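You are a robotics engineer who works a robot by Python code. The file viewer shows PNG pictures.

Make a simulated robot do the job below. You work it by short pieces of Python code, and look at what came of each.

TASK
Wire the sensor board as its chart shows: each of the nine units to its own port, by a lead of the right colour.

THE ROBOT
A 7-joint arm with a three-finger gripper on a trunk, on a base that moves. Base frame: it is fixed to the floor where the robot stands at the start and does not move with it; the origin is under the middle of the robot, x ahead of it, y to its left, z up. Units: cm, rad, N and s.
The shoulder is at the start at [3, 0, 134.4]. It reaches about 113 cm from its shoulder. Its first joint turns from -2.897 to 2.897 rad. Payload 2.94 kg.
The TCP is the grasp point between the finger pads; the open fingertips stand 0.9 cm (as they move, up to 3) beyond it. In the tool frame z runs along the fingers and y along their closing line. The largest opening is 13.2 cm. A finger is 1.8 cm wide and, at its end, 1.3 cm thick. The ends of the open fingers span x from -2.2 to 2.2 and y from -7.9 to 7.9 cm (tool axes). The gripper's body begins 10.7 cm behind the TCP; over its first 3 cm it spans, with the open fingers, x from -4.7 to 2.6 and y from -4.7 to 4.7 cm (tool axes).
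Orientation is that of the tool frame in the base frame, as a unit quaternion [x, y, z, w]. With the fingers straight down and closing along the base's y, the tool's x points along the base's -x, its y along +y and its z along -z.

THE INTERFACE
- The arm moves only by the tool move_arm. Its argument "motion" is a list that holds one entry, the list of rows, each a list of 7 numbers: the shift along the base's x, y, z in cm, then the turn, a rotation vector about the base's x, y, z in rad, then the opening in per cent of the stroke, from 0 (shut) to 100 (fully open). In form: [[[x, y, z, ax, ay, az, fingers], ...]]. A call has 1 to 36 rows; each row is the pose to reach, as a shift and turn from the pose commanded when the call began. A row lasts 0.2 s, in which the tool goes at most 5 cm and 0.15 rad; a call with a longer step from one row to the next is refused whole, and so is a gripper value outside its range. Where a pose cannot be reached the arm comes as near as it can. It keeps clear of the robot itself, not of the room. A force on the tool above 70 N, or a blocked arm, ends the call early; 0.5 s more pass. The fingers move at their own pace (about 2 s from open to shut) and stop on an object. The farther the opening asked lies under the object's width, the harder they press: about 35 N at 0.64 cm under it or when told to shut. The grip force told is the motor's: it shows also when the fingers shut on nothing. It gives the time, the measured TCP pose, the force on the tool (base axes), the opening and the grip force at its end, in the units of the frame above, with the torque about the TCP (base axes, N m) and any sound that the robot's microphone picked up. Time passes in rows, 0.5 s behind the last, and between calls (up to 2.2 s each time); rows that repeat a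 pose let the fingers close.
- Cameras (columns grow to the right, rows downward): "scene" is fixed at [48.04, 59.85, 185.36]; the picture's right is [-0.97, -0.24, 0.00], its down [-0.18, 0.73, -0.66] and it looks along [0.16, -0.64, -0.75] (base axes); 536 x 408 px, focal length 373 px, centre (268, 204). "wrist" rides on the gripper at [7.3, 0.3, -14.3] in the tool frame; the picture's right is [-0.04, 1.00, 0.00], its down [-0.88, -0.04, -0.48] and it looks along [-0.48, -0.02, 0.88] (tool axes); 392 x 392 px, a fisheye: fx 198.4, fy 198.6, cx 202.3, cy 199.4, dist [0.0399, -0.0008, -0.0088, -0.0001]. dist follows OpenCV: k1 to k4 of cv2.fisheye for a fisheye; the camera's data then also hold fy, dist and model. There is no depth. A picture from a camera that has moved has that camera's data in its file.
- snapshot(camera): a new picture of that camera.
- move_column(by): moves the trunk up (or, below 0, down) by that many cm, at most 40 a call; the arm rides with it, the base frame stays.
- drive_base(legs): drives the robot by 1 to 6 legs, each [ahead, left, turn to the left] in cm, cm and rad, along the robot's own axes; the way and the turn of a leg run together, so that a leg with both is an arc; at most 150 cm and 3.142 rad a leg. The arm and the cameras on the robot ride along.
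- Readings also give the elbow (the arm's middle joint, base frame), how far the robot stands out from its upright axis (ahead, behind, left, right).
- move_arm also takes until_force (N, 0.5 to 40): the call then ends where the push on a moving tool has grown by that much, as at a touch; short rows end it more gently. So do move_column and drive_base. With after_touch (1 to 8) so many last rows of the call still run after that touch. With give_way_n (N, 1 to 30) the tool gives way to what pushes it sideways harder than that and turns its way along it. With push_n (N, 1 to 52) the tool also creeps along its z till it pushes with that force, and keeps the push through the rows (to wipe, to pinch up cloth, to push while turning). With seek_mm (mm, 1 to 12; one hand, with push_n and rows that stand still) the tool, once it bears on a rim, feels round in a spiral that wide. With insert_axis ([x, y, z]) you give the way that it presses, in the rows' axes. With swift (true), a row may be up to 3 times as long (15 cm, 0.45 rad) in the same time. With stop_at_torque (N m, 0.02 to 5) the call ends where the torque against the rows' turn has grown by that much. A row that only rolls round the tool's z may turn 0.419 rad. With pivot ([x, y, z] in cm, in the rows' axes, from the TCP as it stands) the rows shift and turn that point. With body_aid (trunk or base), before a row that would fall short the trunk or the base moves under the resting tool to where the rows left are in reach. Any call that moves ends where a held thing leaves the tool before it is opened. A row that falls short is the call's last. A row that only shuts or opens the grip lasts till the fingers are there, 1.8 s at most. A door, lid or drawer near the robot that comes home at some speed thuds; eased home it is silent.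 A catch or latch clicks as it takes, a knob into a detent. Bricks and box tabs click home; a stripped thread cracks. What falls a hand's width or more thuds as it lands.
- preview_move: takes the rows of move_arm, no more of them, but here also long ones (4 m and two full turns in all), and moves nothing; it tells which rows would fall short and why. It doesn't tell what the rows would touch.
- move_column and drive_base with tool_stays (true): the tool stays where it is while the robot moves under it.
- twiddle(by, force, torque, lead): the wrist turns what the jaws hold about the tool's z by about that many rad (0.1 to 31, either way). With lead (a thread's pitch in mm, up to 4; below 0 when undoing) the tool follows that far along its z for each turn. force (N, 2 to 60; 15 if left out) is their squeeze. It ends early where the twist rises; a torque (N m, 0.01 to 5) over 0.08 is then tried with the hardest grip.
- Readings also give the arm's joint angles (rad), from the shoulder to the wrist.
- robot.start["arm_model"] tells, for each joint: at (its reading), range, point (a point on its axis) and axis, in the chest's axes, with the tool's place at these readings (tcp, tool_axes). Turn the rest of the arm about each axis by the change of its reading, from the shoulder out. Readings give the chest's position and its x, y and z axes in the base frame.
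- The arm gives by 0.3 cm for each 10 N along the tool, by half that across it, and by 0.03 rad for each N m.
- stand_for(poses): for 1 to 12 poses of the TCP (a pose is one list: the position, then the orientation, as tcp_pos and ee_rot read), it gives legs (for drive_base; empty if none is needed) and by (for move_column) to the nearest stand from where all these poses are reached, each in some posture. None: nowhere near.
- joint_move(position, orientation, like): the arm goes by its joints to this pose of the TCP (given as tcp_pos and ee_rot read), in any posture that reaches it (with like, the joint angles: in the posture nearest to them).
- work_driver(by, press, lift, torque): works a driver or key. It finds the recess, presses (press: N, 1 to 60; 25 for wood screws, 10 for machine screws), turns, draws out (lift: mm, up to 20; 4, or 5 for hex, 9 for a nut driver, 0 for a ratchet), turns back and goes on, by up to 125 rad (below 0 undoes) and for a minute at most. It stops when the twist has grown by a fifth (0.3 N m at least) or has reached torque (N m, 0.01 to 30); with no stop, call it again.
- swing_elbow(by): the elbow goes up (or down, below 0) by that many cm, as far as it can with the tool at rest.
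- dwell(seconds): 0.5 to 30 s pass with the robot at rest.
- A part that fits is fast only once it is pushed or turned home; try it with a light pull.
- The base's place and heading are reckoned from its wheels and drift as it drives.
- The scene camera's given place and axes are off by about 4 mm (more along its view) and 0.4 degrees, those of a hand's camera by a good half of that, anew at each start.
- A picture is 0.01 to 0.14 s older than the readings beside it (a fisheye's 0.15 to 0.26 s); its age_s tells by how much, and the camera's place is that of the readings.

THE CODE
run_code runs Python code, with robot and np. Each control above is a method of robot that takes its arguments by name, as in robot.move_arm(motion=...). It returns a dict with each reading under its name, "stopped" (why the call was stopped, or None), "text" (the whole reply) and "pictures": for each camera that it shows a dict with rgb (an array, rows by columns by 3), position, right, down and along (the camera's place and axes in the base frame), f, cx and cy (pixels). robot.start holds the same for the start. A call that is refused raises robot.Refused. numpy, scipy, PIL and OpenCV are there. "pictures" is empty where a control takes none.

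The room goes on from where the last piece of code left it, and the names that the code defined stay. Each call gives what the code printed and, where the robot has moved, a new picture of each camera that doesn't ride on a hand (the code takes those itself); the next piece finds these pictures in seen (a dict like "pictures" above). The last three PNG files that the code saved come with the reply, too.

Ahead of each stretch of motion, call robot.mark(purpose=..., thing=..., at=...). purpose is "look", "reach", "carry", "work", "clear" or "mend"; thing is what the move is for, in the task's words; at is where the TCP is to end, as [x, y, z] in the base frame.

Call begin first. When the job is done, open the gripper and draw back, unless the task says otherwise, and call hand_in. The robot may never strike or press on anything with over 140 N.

Request:
begin()

```text
The code runs in /workdir/runs/start0.
time_s: 0.0
tcp_pos: [31.11, -42.59, 131.24]
ee_rot: [0.0, 1.0, 0.0, 0.0]
force: [-0.4, 0.1, -0.6]
torque: [-0.01, -0.02, 0.0]
gripper_width: 13.2
gripper_force: 0.0
joint angles: [0.99, 0.016, 0.387, 1.702, 0.0, 1.035, -0.99]
elbow: [10.1, -10.7, 175.73]
trunk travel left (down, up): [-40.8, 13.2]
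robot x, y, heading: [-0.2, 0.25, 0.001]
stands out: [37.3, 27.0, 27.0, 51.4]
chest position: [0.25, -0.2, 134.27]
chest axes: [[1.0, 0.0, -0.0023], [0.0, 1.0, 0.0018], [0.0023, -0.0018, 1.0]]
at 0 s; pictures: scene
```

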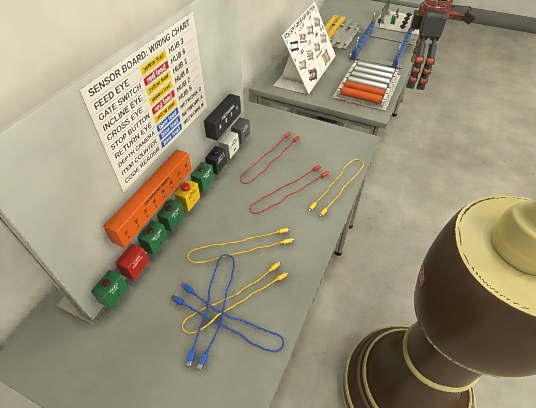

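```python
import json
from PIL import Image
s=robot.start
for k,v in s.items():
    if k!='pictures': print(k, v)
for k,p in s['pictures'].items():
    print(k,{a:b for a,b in p.items() if a!='rgb'})
im=Image.fromarray(s['pictures']['scene']['rgb'])
im.resize((1608,1224),Image.LANCZOS).save('scene0.png')
r=robot.snapshot(camera='wrist')
print(r.keys())
p=r['pictures']['wrist']
print({a:b for a,b in p.items() if a!='rgb'})
Image.fromarray(p['rgb']).resize((1176,1176),Image.LANCZOS).save('w0.png')
```

```text
stopped None
text time_s: 0.0
tcp_pos: [31.11, -42.59, 131.24]
ee_rot: [0.0, 1.0, 0.0, 0.0]
force: [-0.4, 0.1, -0.6]
torque: [-0.01, -0.02, 0.0]
gripper_width: 13.2
gripper_force: 0.0
joint angles: [0.99, 0.016, 0.387, 1.702, 0.0, 1.035, -0.99]
elbow: [10.1, -10.7, 175.73]
trunk travel left (down, up): [-40.8, 13.2]
robot x, y, heading: [-0.2, 0.25, 0.001]
stands out: [37.3, 27.0, 27.0, 51.4]
chest position: [0.25, -0.2, 134.27]
chest axes: [[1.0, 0.0, -0.0023], [0.0, 1.0, 0.0018], [0.0023, -0.0018, 1.0]]
time_s 0.0
tcp_pos [31.11, -42.59, 131.24]
ee_rot [0.0, 1.0, 0.0, 0.0]
force [-0.4, 0.1, -0.6]
torque [-0.01, -0.02, 0.0]
gripper_width 13.2
gripper_force 0.0
joint angles [0.99, 0.016, 0.387, 1.702, 0.0, 1.035, -0.99]
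elbow [10.1, -10.7, 175.73]
trunk travel left (down, up) [-40.8, 13.2]
robot x, y, heading [-0.2, 0.25, 0.001]
stands out [37.3, 27.0, 27.0, 51.4]
chest position [0.25, -0.2, 134.27]
chest axes [[1.0, 0.0, -0.0023], [0.0, 1.0, 0.0018], [0.0023, -0.0018, 1.0]]
arm_model {'at': [0.98943, 0.01606, 0.38816, 1.70117, 0.0007, 1.03463, -0.98978], 'range': [[-2.86234, 2.86234], [-1.46608, 2.05949], [-0.45379, 1.65806], [0.03491, 2.56563], [-2.86234, 2.86234], [-2.00713, 2.00713], [-3.00197, 3.00197]], 'point': [[2.73, 0.21, -17.69], [2.69, 0.25, 0.11], [2.83, -0.01, 22.47], [9.72, -10.52, 41.43], [17.13, -21.8, 38.31], [30.43, -42.01, 24.08], [30.45, -42.03, 17.08]], 'axis': [[0.0023, -0.0018, -1.0], [0.8357, 0.5492, 0.0009], [0.8357, 0.5492, 0.0009], [0.8357, 0.5492, 0.0009], [0.4738, -0.72, -0.507], [0.8359, 0.5489, 0.0015], [0.0037, -0.0029, -1.0]], 'slides': [False, False, False, False, False, False, False], 'tcp': [30.53, -42.09, -2.72], 'tool_axes': [[-1.0, -0.0001, -0.0037], [-0.0001, 1.0, -0.0029], [0.0037, -0.0029, -1.0]]}
scene {'position': array([ 48.04,  59.85, 185.36]), 'right': array([-0.9705, -0.2412,  0.    ]), 'down': array([-0.1815,  0.7302, -0.6587]), 'along': array([ 0.1589, -0.6393, -0.7524]), 'f': 372.8, 'cx': 268.0, 'cy': 204.0, 'age_s': 0.032}
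wrist {'position': array([ 23.87, -42.23, 145.59]), 'right': array([4.240e-02, 9.991e-01, 8.000e-04]), 'down': array([ 0.8798, -0.0377,  0.4739]), 'along': array([ 0.4735, -0.0194, -0.8806]), 'f': 198.4, 'cx': 202.3, 'cy': 199.4, 'fy': 198.6, 'dist': array([ 0.0399, -0.0008, -0.0088, -0.0001]), 'model': 'fisheye', 'age_s': 0.232}
dict_keys(['stopped', 'text', 'taken', 'pictures'])
{'position': array([ 23.87, -42.23, 145.59]), 'right': array([4.240e-02, 9.991e-01, 8.000e-04]), 'down': array([ 0.8798, -0.0377,  0.4739]), 'along': array([ 0.4735, -0.0194, -0.8806]), 'f': 198.4, 'cx': 202.3, 'cy': 199.4, 'fy': 198.6, 'dist': array([ 0.0399, -0.0008, -0.0088, -0.0001]), 'model': 'fisheye', 'age_s': 0.232}
at 0 s; pictures: scene0.png, w0.png
```

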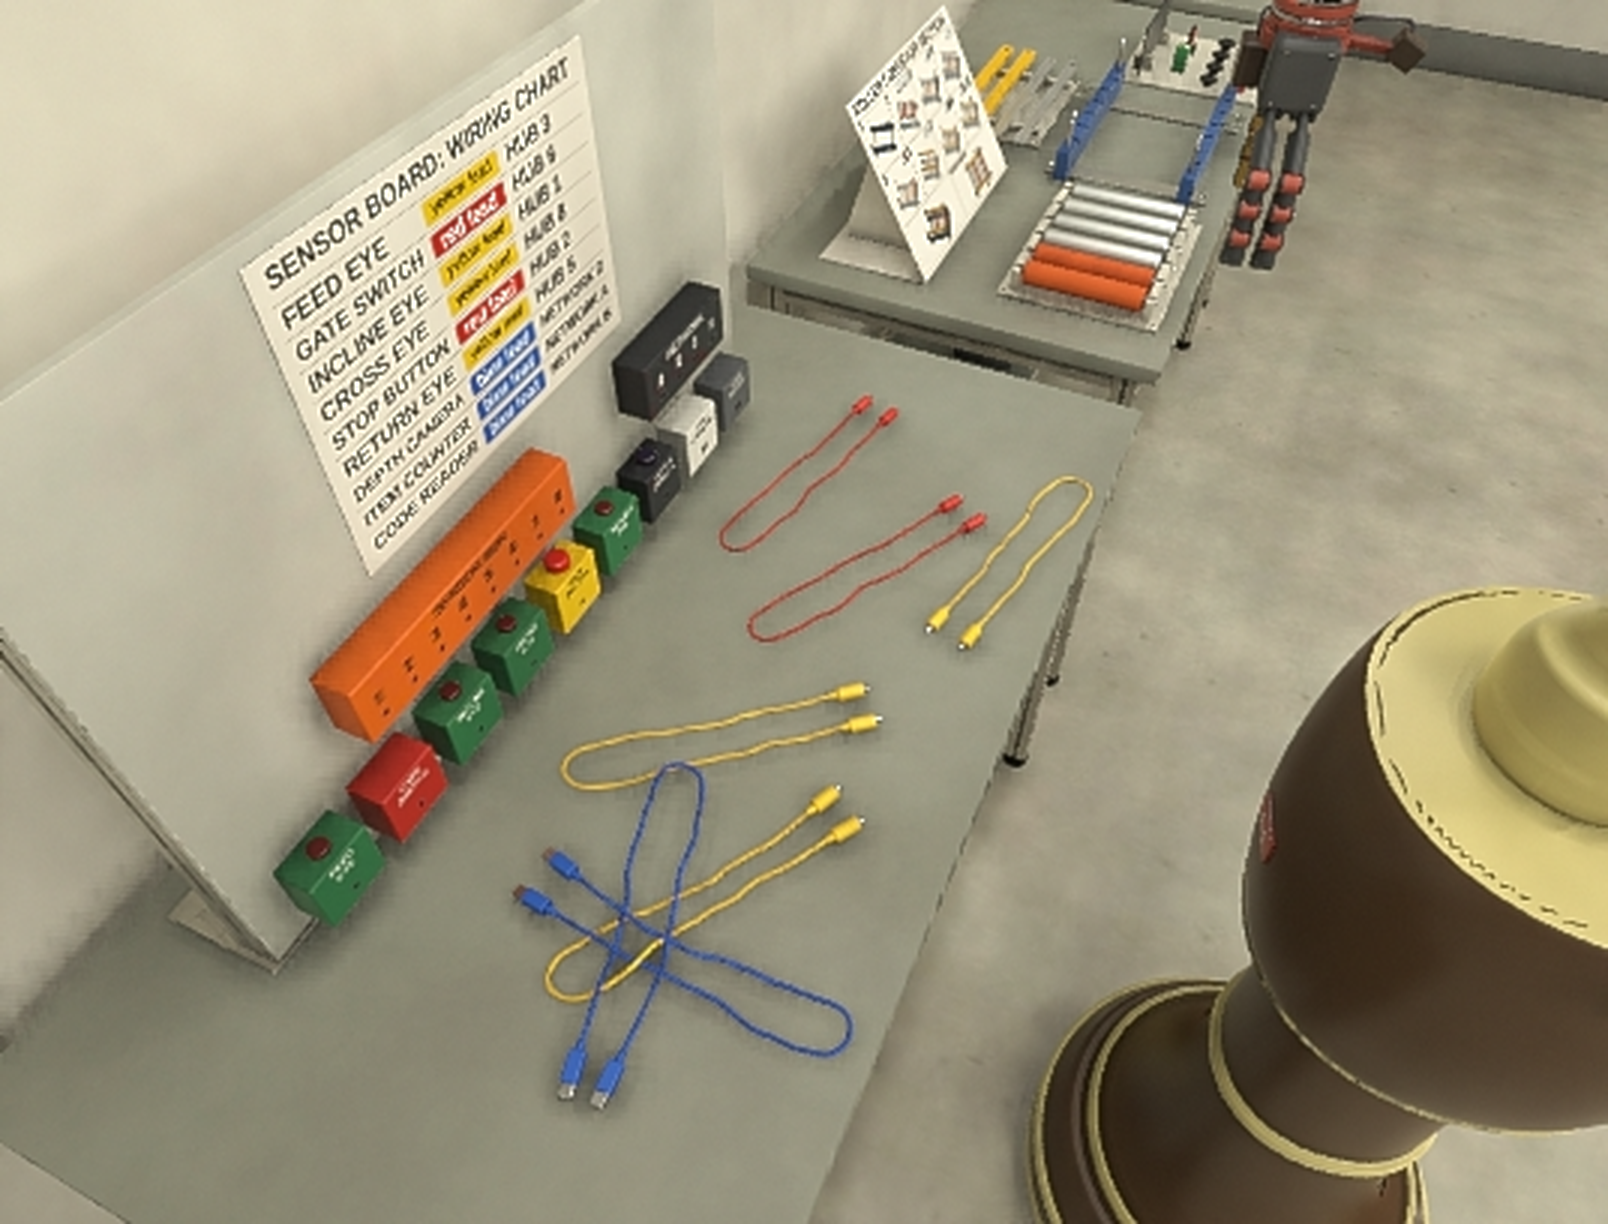

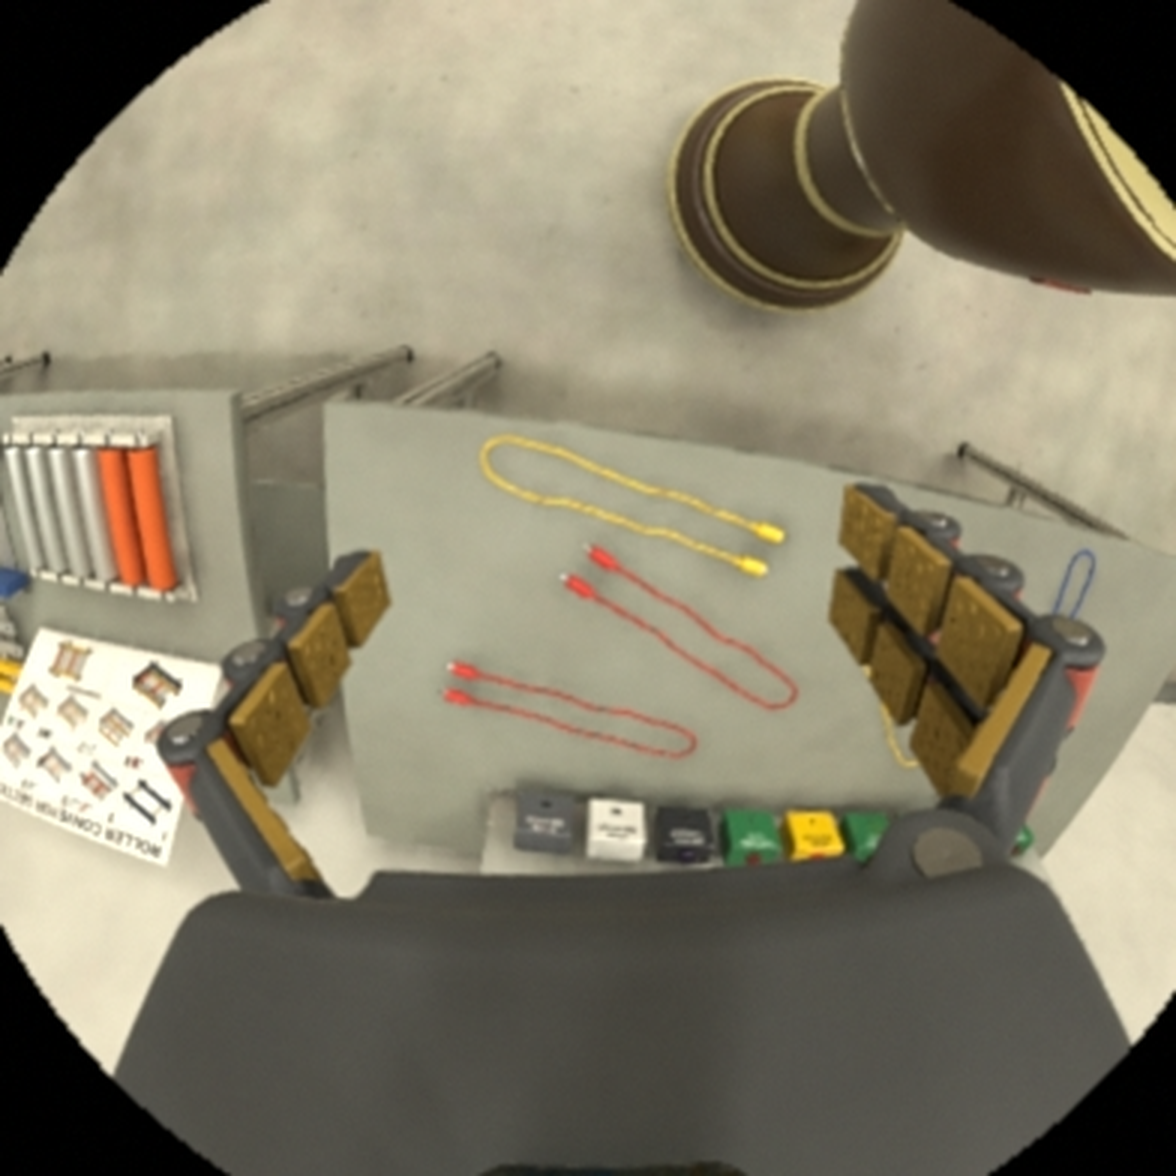

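```python
import cv2
def snap(cam,n=1):
    ps=[robot.snapshot(camera=cam)['pictures'][cam] for _ in range(n)]
    p=dict(ps[-1]); p['rgb']=np.mean([q['rgb'].astype(float) for q in ps],axis=0).round().astype(np.uint8)
    return p
def crop(p,box,name,scale=None,W=1300):
    rgb=p['rgb'] if isinstance(p,dict) else p
    im=Image.fromarray(rgb).crop(box)
    if scale is None: scale=W/max(im.size)
    im.resize((int(im.size[0]*scale),int(im.size[1]*scale)),Image.BICUBIC).save(name)
S0=snap('scene',8)
W0=snap('wrist',8)
crop(S0,(70,0,220,200),'a.png')
crop(S0,(80,85,260,315),'b.png')
crop(S0,(160,210,310,380),'c.png')
```

```text
at 0 s; pictures: a.png, b.png, c.png
```

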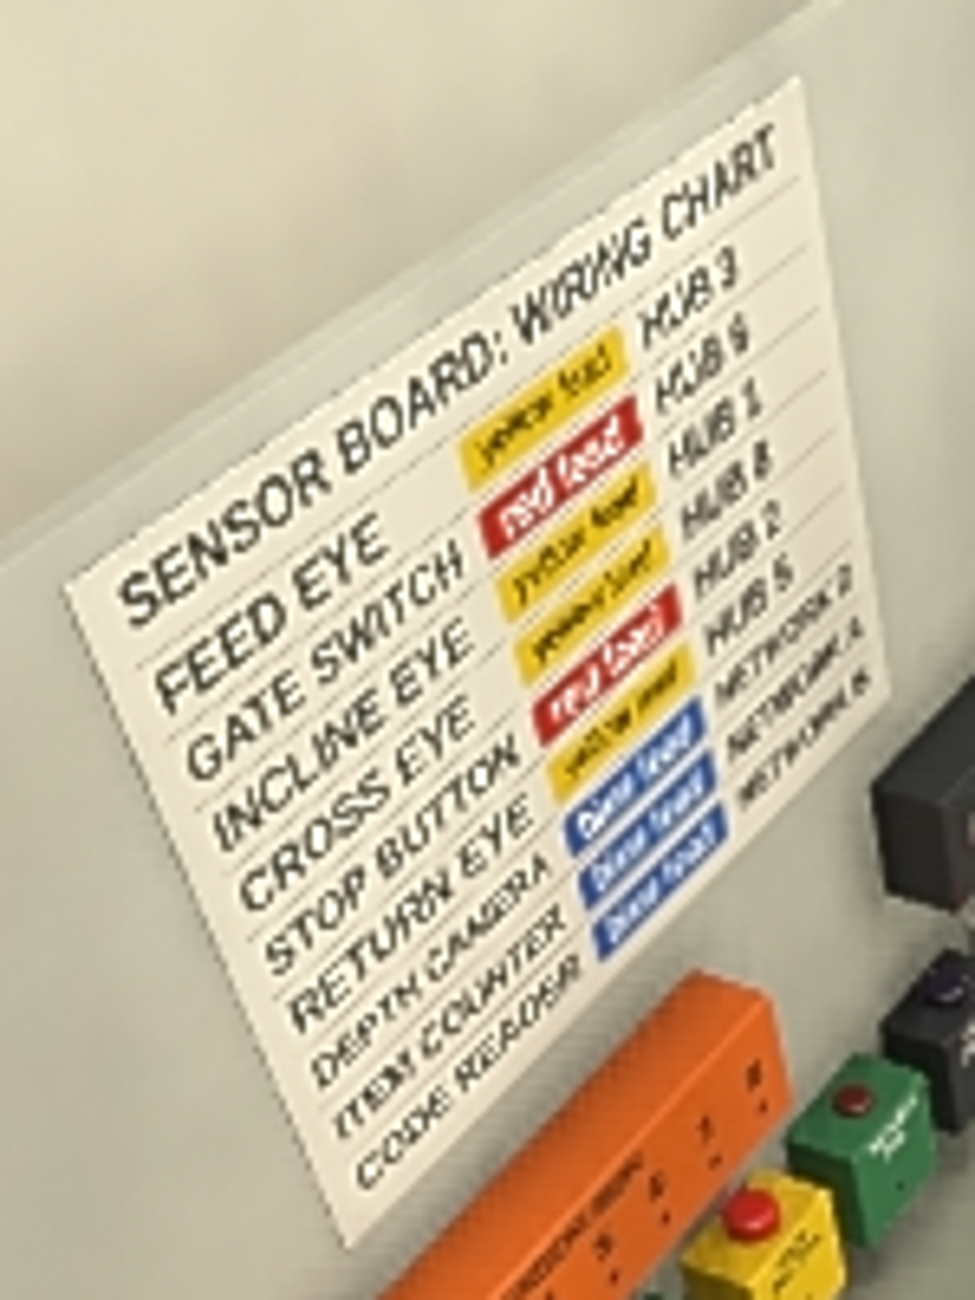

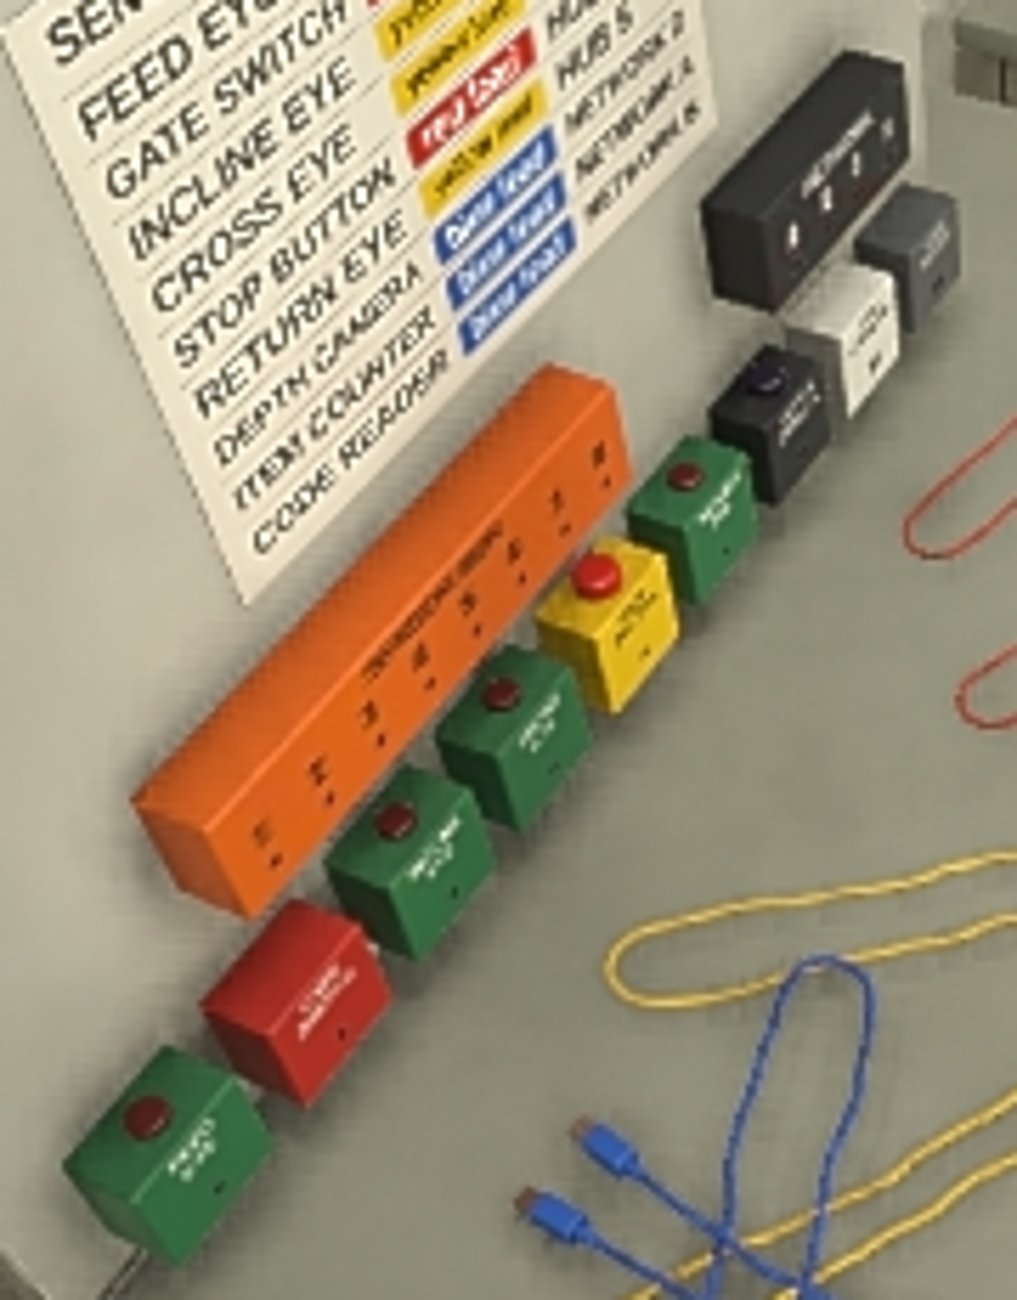

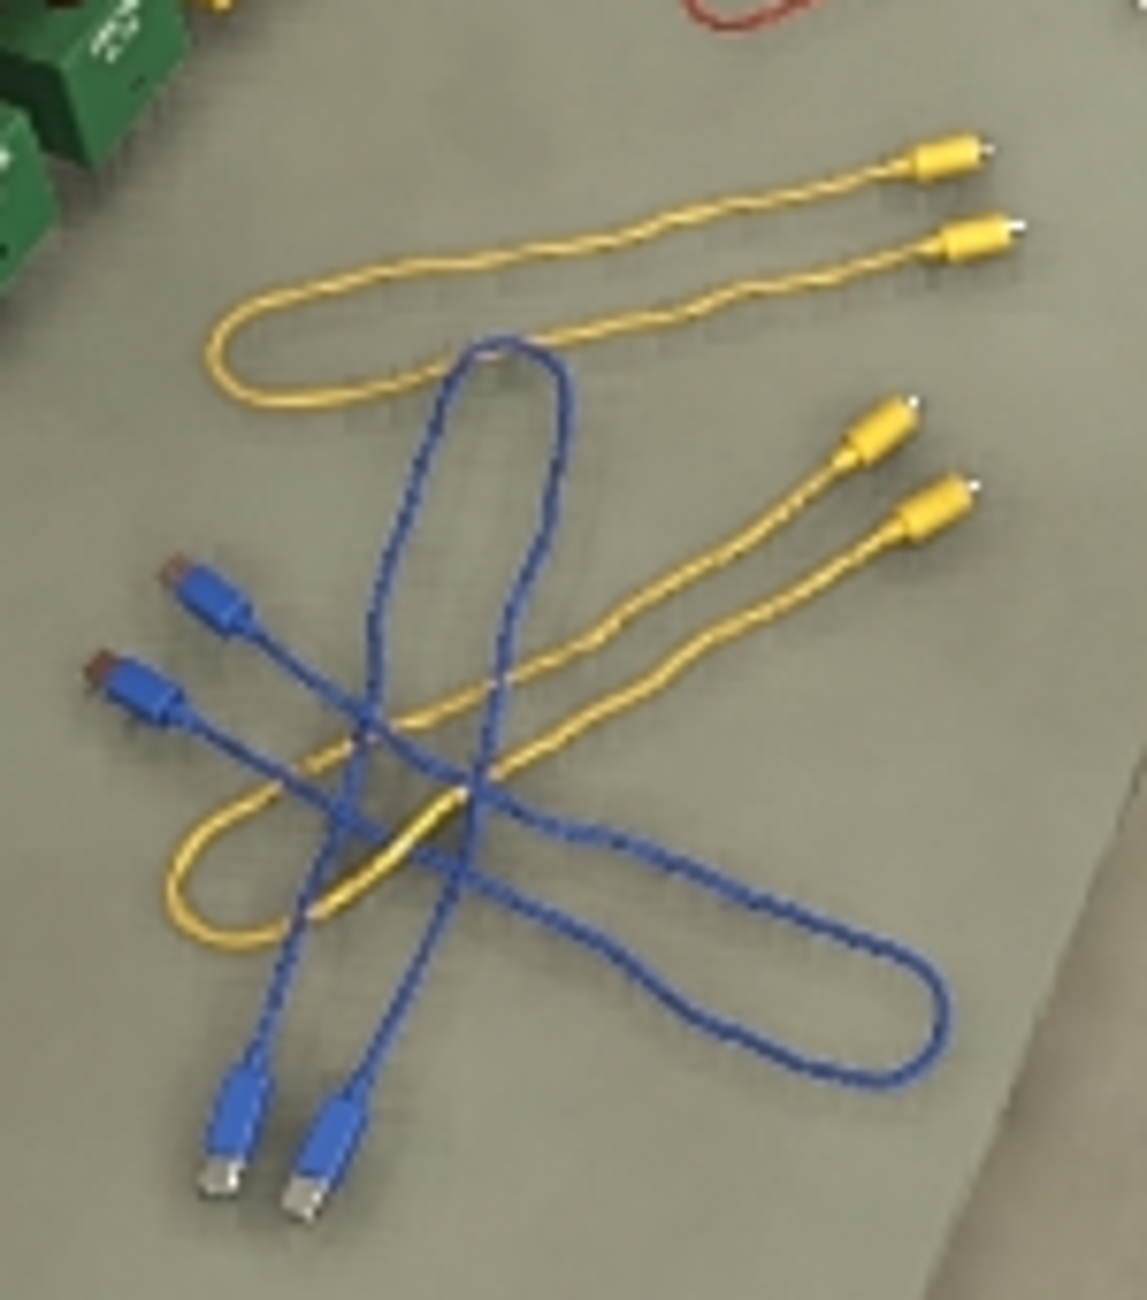

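```python
from scipy.spatial.transform import Rotation as Rot
def ray(p,u,v):
    if p.get('model')=='fisheye':
        K=np.array([[p['f'],0,p['cx']],[0,p['fy'],p['cy']],[0,0,1]])
        xd=(u-p['cx'])/p['f']; yd=(v-p['cy'])/p['fy']; td=np.hypot(xd,yd); k=p['dist']
        t=td
        for _ in range(30):
            f=t*(1+k[0]*t**2+k[1]*t**4+k[2]*t**6+k[3]*t**8)-td
            df=1+3*k[0]*t**2+5*k[1]*t**4+7*k[2]*t**6+9*k[3]*t**8
            t-=f/df
        if td<1e-9: d=np.array([0,0,1.])
        else: d=np.array([np.sin(t)*xd/td,np.sin(t)*yd/td,np.cos(t)])
    else:
        d=np.array([(u-p['cx'])/p['f'],(v-p['cy'])/p['f'],1.])
    d=d[0]*np.array(p['right'])+d[1]*np.array(p['down'])+d[2]*np.array(p['along'])
    return np.array(p['position'],float), d/np.linalg.norm(d)
def proj(p,X):
    X=np.asarray(X,float); d=X-np.array(p['position'])
    x=d@np.array(p['right']);y=d@np.array(p['down']);z=d@np.array(p['along'])
    if p.get('model')=='fisheye':
        r=np.hypot(x,y); t=np.arctan2(r,z); k=p['dist']
        td=t*(1+k[0]*t**2+k[1]*t**4+k[2]*t**6+k[3]*t**8)
        s=td/np.maximum(r,1e-9)
        return np.stack([p['cx']+p['f']*x*s,p['cy']+p['fy']*y*s],-1)
    return np.stack([p['cx']+p['f']*x/z,p['cy']+p['f']*y/z],-1)
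def tri(obs):
    A=np.zeros((3,3));b=np.zeros(3)
    rs=[ray(p,u,v) for p,u,v in obs]
    for o,d in rs:
        M=np.eye(3)-np.outer(d,d);A+=M;b+=M@o
    X=np.linalg.solve(A,b)
    return X,[float(np.linalg.norm(np.cross(X-o,d))) for o,d in rs]
def onz(p,u,v,z):
    o,d=ray(p,u,v); return o+d*(z-o[2])/d[2]
def onplane(p,u,v,P,n):
    o,d=ray(p,u,v); return o+d*((np.array(P)-o)@n)/(d@n)
f=lambda a:(a/3-0.5)
pairs={'r1a':((863,405),(463,670)),'r1b':((888,417),(460,697)),'r2a':((951,504),(578,587)),'r2b':((974,523),(600,558)),
'y1a':((938,620),(750,566)),'y1b':((971,636),(768,532)),'corner':((1140,410),(325,403)),'rloop':((735,551),(694,745))}
for k,(a,b) in pairs.items():
    print(k,tri([(S0,f(a[0]),f(a[1])),(W0,f(b[0]),f(b[1]))]))
crop(W0,(100,110,392,310),'a.png')
crop(S0,(230,0,420,150),'b.png')
crop(S0,(230,110,390,290),'c.png')
```

```text
r1a (array([ 68.93261857, -63.92424689,  84.29392419]), [2.4057522144567796, 2.4057522144567836])
r1b (array([ 67.08375422, -62.05348766,  87.45311689]), [0.9330092786399103, 0.9330092786399554])
r2a (array([ 54.85685235, -47.13036149,  85.76362113]), [0.5642439914153342, 0.5642439914153121])
r2b (array([ 51.43369411, -44.46402933,  85.68062054]), [0.5865943204697112, 0.5865943204697162])
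y1a (array([ 53.18137266, -27.47904578,  85.43096612]), [0.5809851972816782, 0.5809851972816688])
y1b (array([ 48.99193864, -25.74828181,  85.70535363]), [0.6175630581904173, 0.6175630581904032])
corner (array([ 31.87033297, -73.00771589,  85.4618998 ]), [0.7318778415224744, 0.7318778415224633])
rloop (array([ 79.93665003, -32.95413161,  85.06521274]), [0.4124738569567216, 0.41247385695670186])
at 0 s; pictures: a.png, b.png, c.png
```

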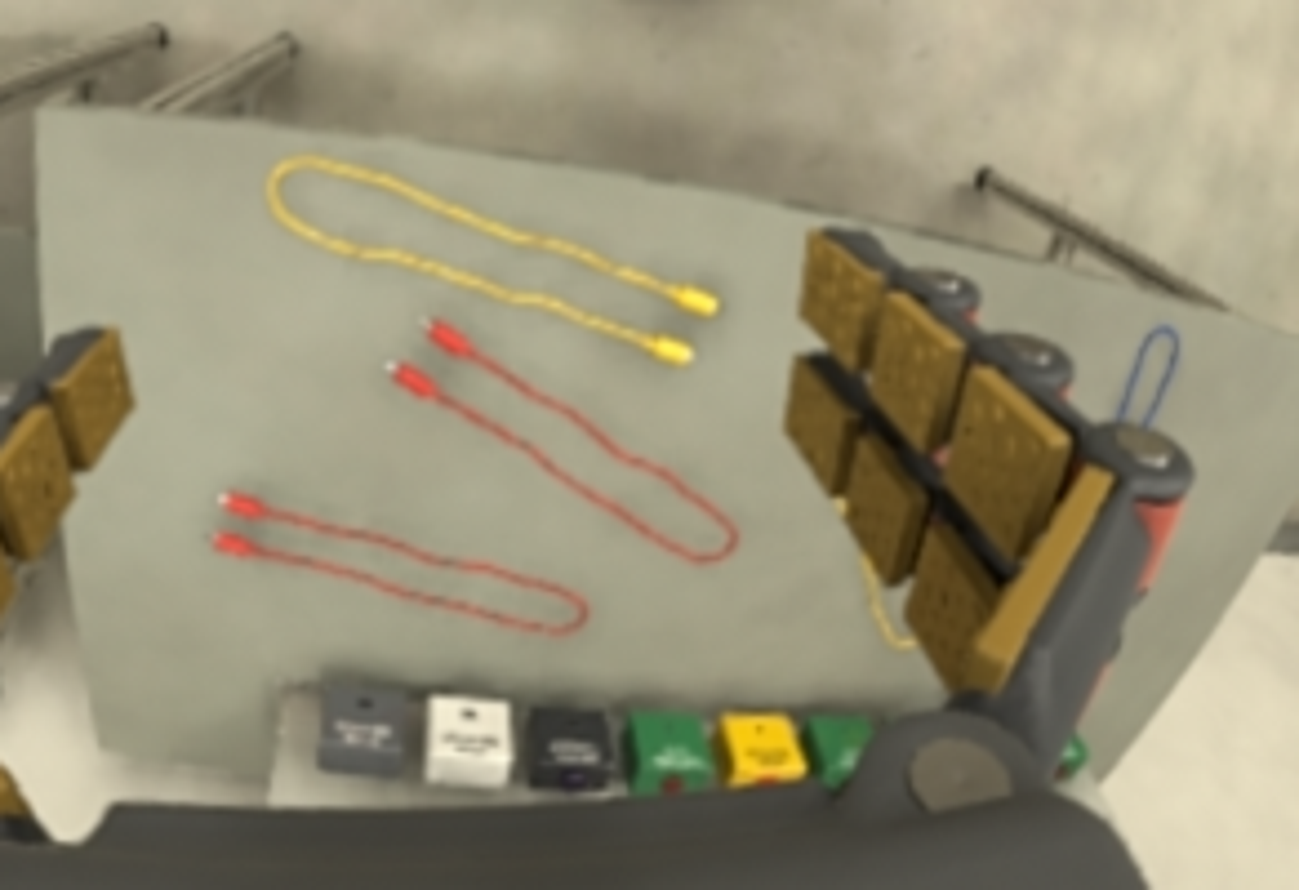

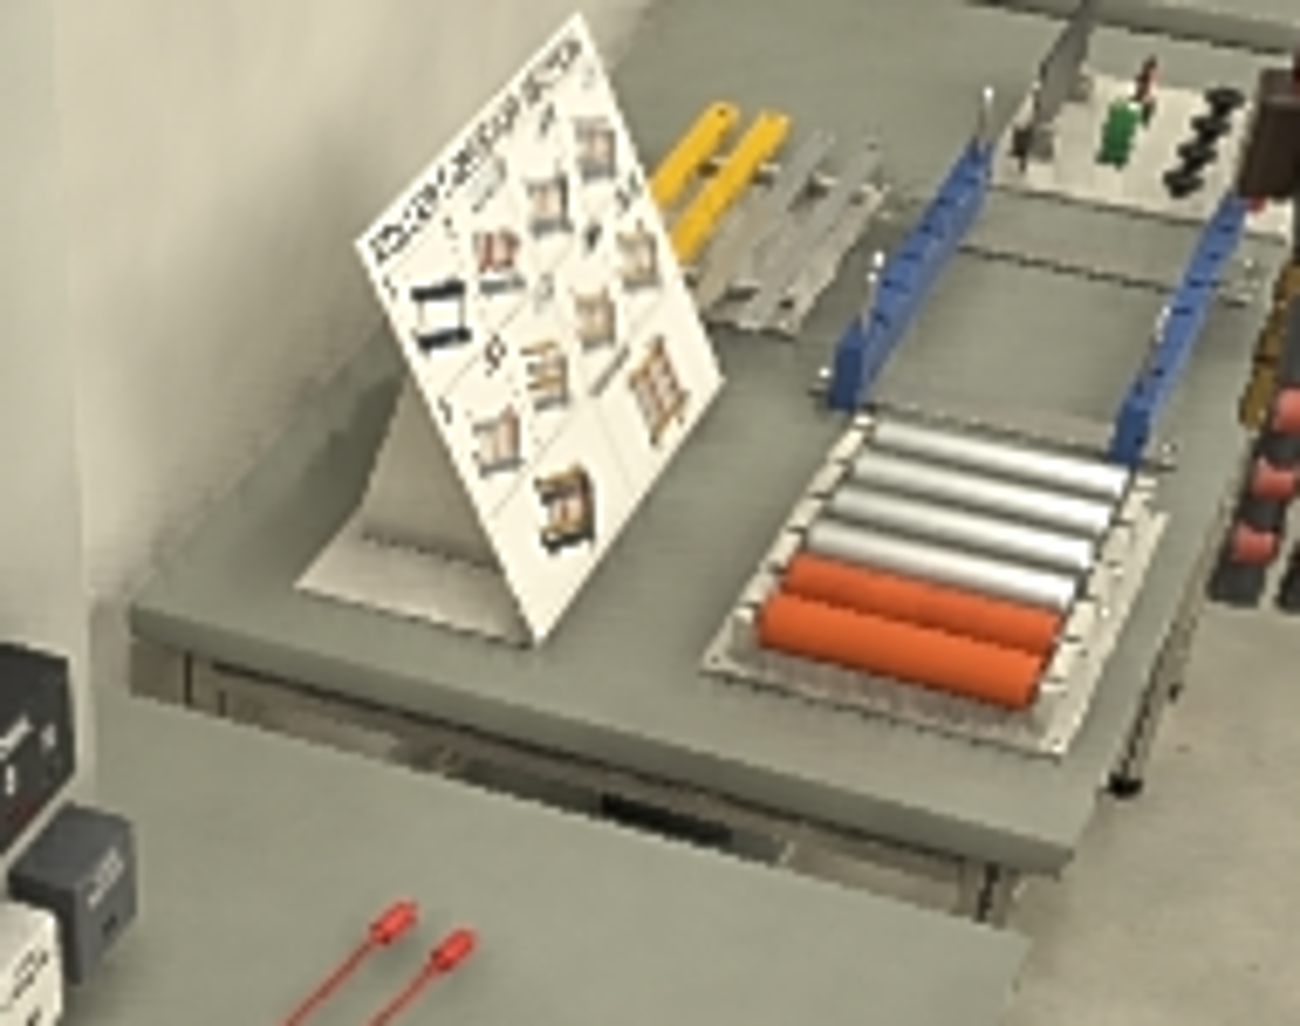

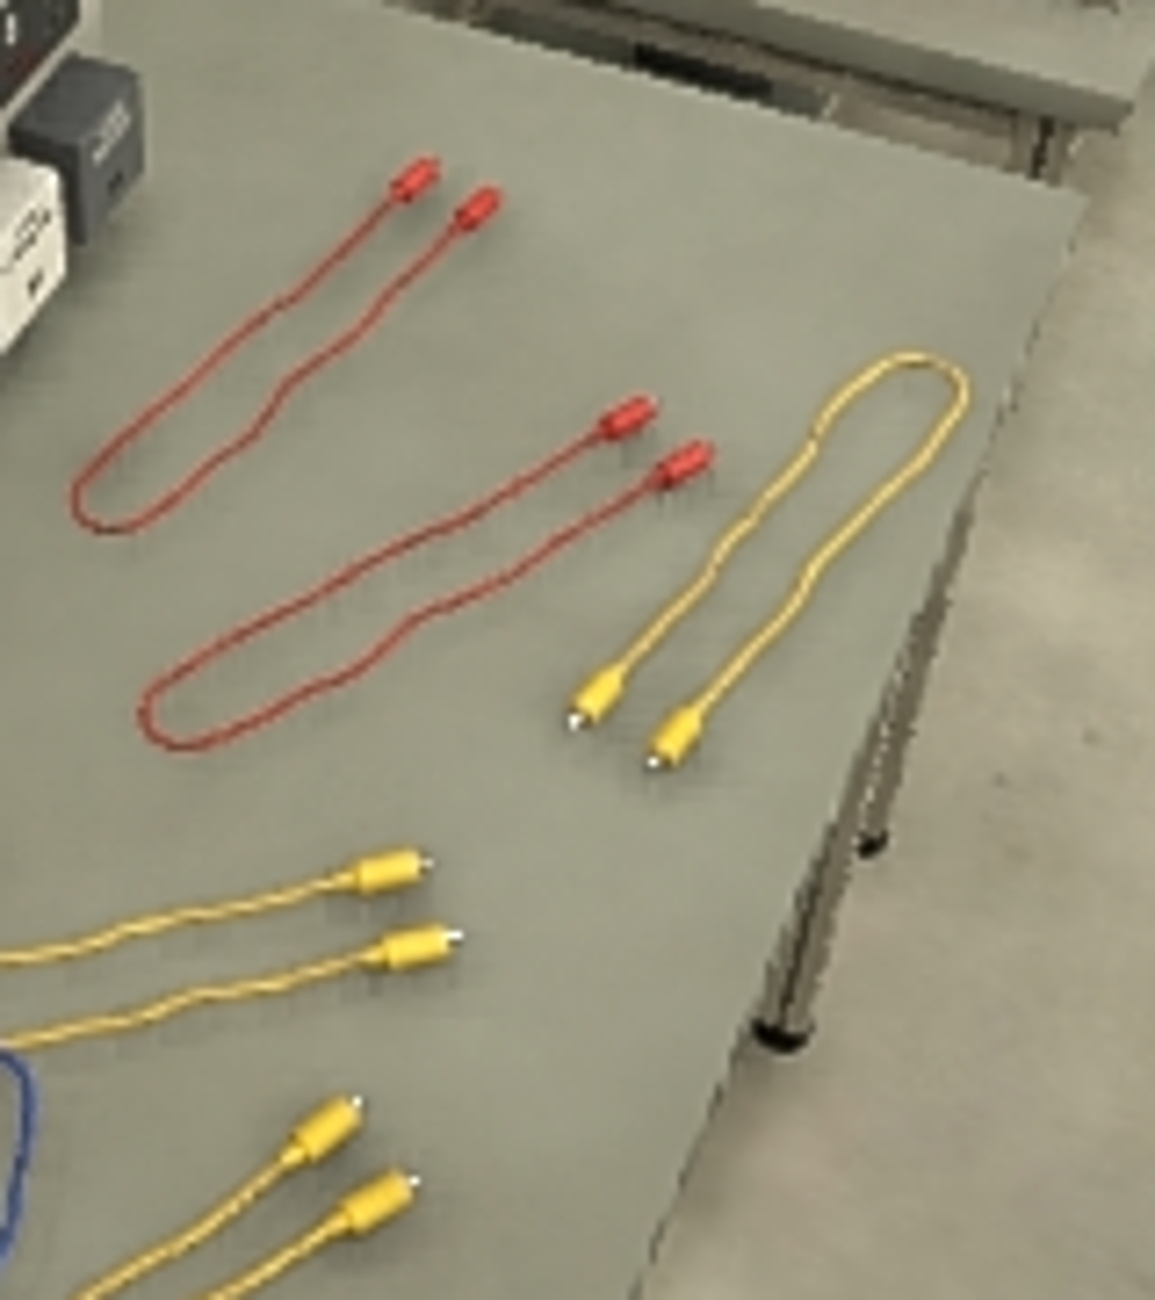

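```python
def ortho(p,z,xr,yr,ppc=8,name='a.png',grid=10):
    xs=np.arange(xr[1],xr[0],-1/ppc); ys=np.arange(yr[1],yr[0],-1/ppc)
    Y,X=np.meshgrid(ys,xs)
    P=np.stack([X,Y,np.full_like(X,z)],-1)
    uv=proj(p,P).astype(np.float32)
    im=cv2.remap(p['rgb'],uv[...,0],uv[...,1],cv2.INTER_CUBIC)
    im=np.ascontiguousarray(im)
    if grid:
        for x in np.arange(np.ceil(xr[0]/grid)*grid,xr[1],grid):
            r=int((xr[1]-x)*ppc); cv2.line(im,(0,r),(15,r),(0,0,0),1); cv2.putText(im,'%g'%x,(16,r+4),0,0.45,(0,0,0),1)
            for y in np.arange(np.ceil(yr[0]/grid)*grid,yr[1],grid):
                c=int((yr[1]-y)*ppc); cv2.drawMarker(im,(c,r),(0,0,0),cv2.MARKER_CROSS,6,1)
        for y in np.arange(np.ceil(yr[0]/grid)*grid,yr[1],grid):
            c=int((yr[1]-y)*ppc); cv2.putText(im,'%g'%y,(c-10,14),0,0.45,(0,0,0),1)
    if name: Image.fromarray(im).save(name)
    return im
ortho(S0,85.3,(20,130),(-90,90),8,'a.png');
ortho(W0,85.3,(20,130),(-90,90),8,'b.png');
for k,uv in {'nearedge':(270,407),'corner':(380,136),'farcorner':(245,101),'left1':(0,382),'left2':(42,407),'back':(0,348),'back2':(55,285),'boardfoot':(92,323)}.items(): print(k,onz(S0,*uv,85))
```

```text
nearedge [52.99545933 37.90249553 85.        ]
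corner [ 32.23634925 -74.27339919  85.        ]
farcorner [ 95.35506563 -85.50848789  85.        ]
left1 [120.46314207  48.81996942  85.        ]
left2 [106.60839643  51.22700911  85.        ]
back [126.43439709  41.52368035  85.        ]
back2 [123.57028863  21.42868021  85.        ]
boardfoot [106.33185774  29.37229613  85.        ]
at 0 s; pictures: a.png, b.png
```

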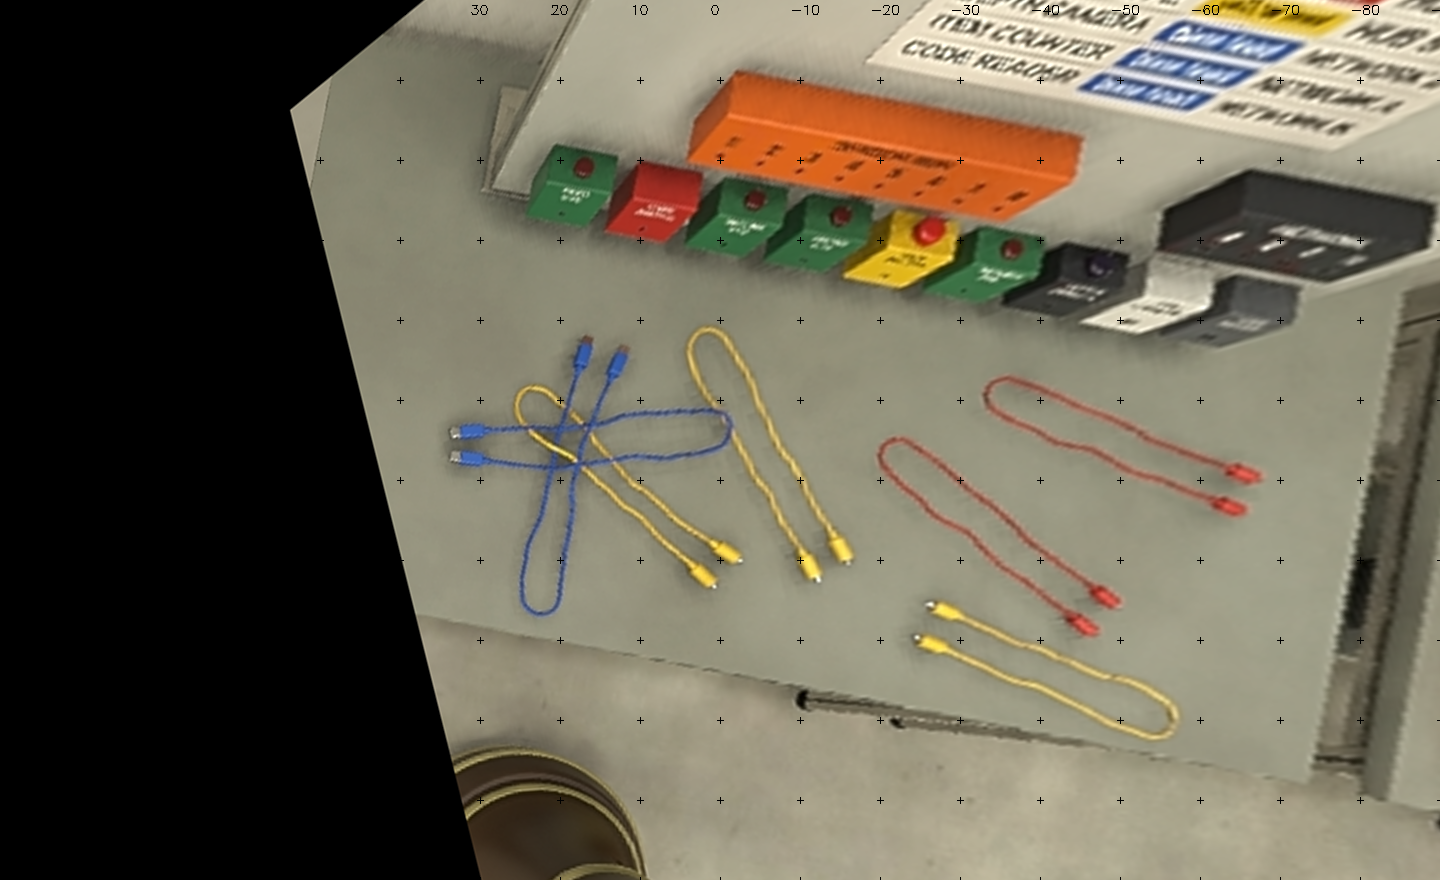

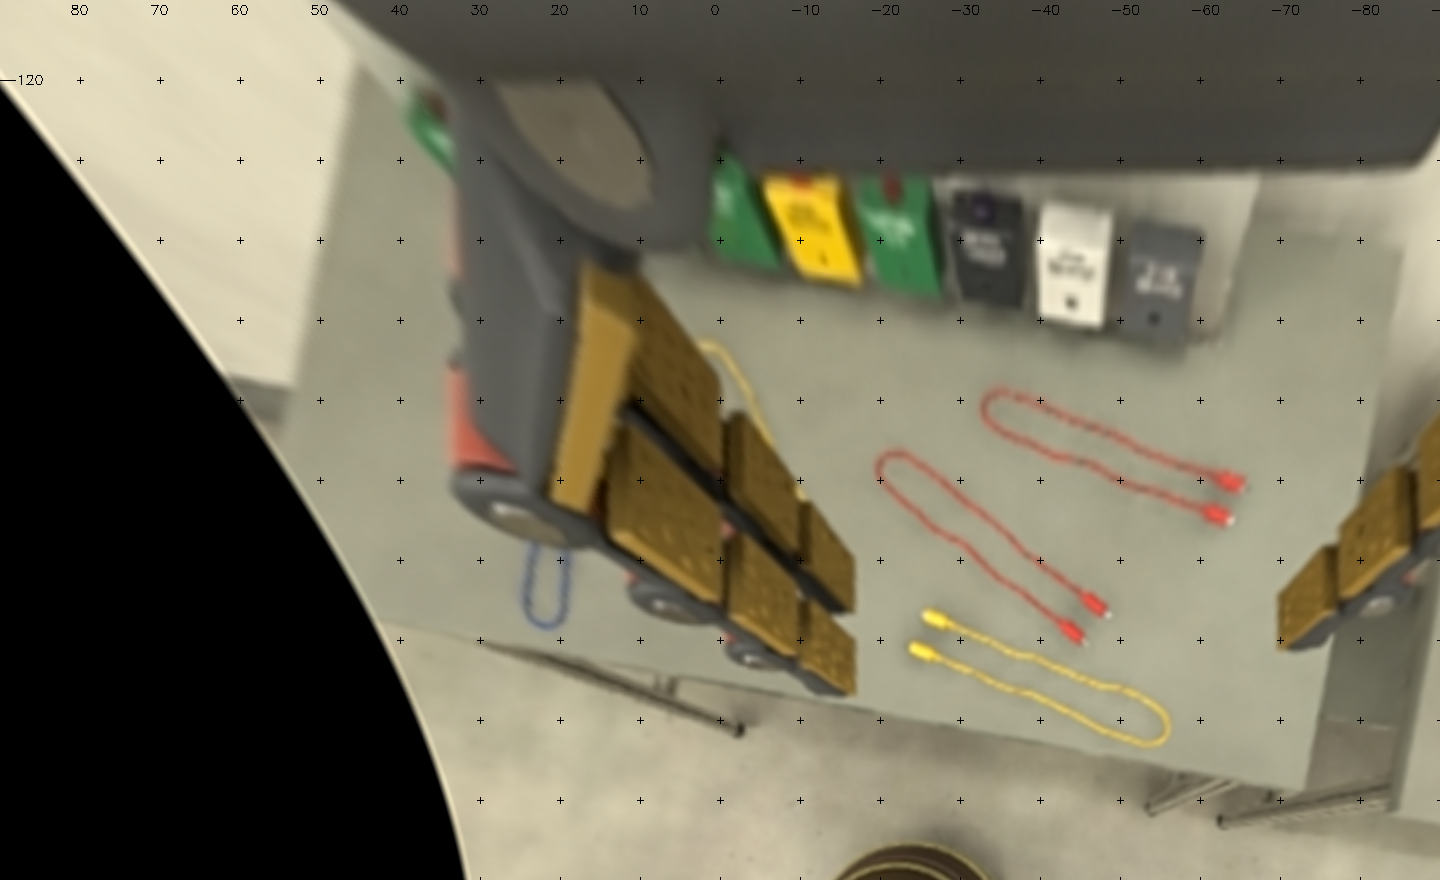

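```python
def cropg(p,box,name,W=1300,step=10,marks=()):
    rgb=p['rgb'] if isinstance(p,dict) else p
    x0,y0,x1,y1=[int(round(b)) for b in box]
    sc=W/max(x1-x0,y1-y0)
    im=np.array(Image.fromarray(rgb).crop((x0,y0,x1,y1)).resize((int((x1-x0)*sc),int((y1-y0)*sc)),Image.BICUBIC))
    T=lambda u,v:(int(round((u-x0+.5)*sc-.5)),int(round((v-y0+.5)*sc-.5)))
    for u in range(int(np.ceil(x0/step))*step,x1,step):
        c,_=T(u,0); cv2.line(im,(c,0),(c,10),(255,0,255),1); cv2.putText(im,str(u),(c-14,24),0,0.45,(255,0,255),1)
        for v in range(int(np.ceil(y0/step))*step,y1,step):
            cv2.circle(im,T(u,v),1,(255,0,255),-1)
    for v in range(int(np.ceil(y0/step))*step,y1,step):
        _,r=T(0,v); cv2.line(im,(0,r),(10,r),(255,0,255),1); cv2.putText(im,str(v),(12,r+4),0,0.45,(255,0,255),1)
    for m in marks:
        cv2.drawMarker(im,T(m[0],m[1]),(0,255,255),cv2.MARKER_CROSS,12,1)
    if name: Image.fromarray(im).save(name)
    return im
cropg(S0,(165,85,260,215),'a.png');
cropg(S0,(85,170,200,315),'b.png');
cropg(W0,(160,250,310,300),'c.png');
```

```text
at 0 s; pictures: a.png, b.png, c.png
```

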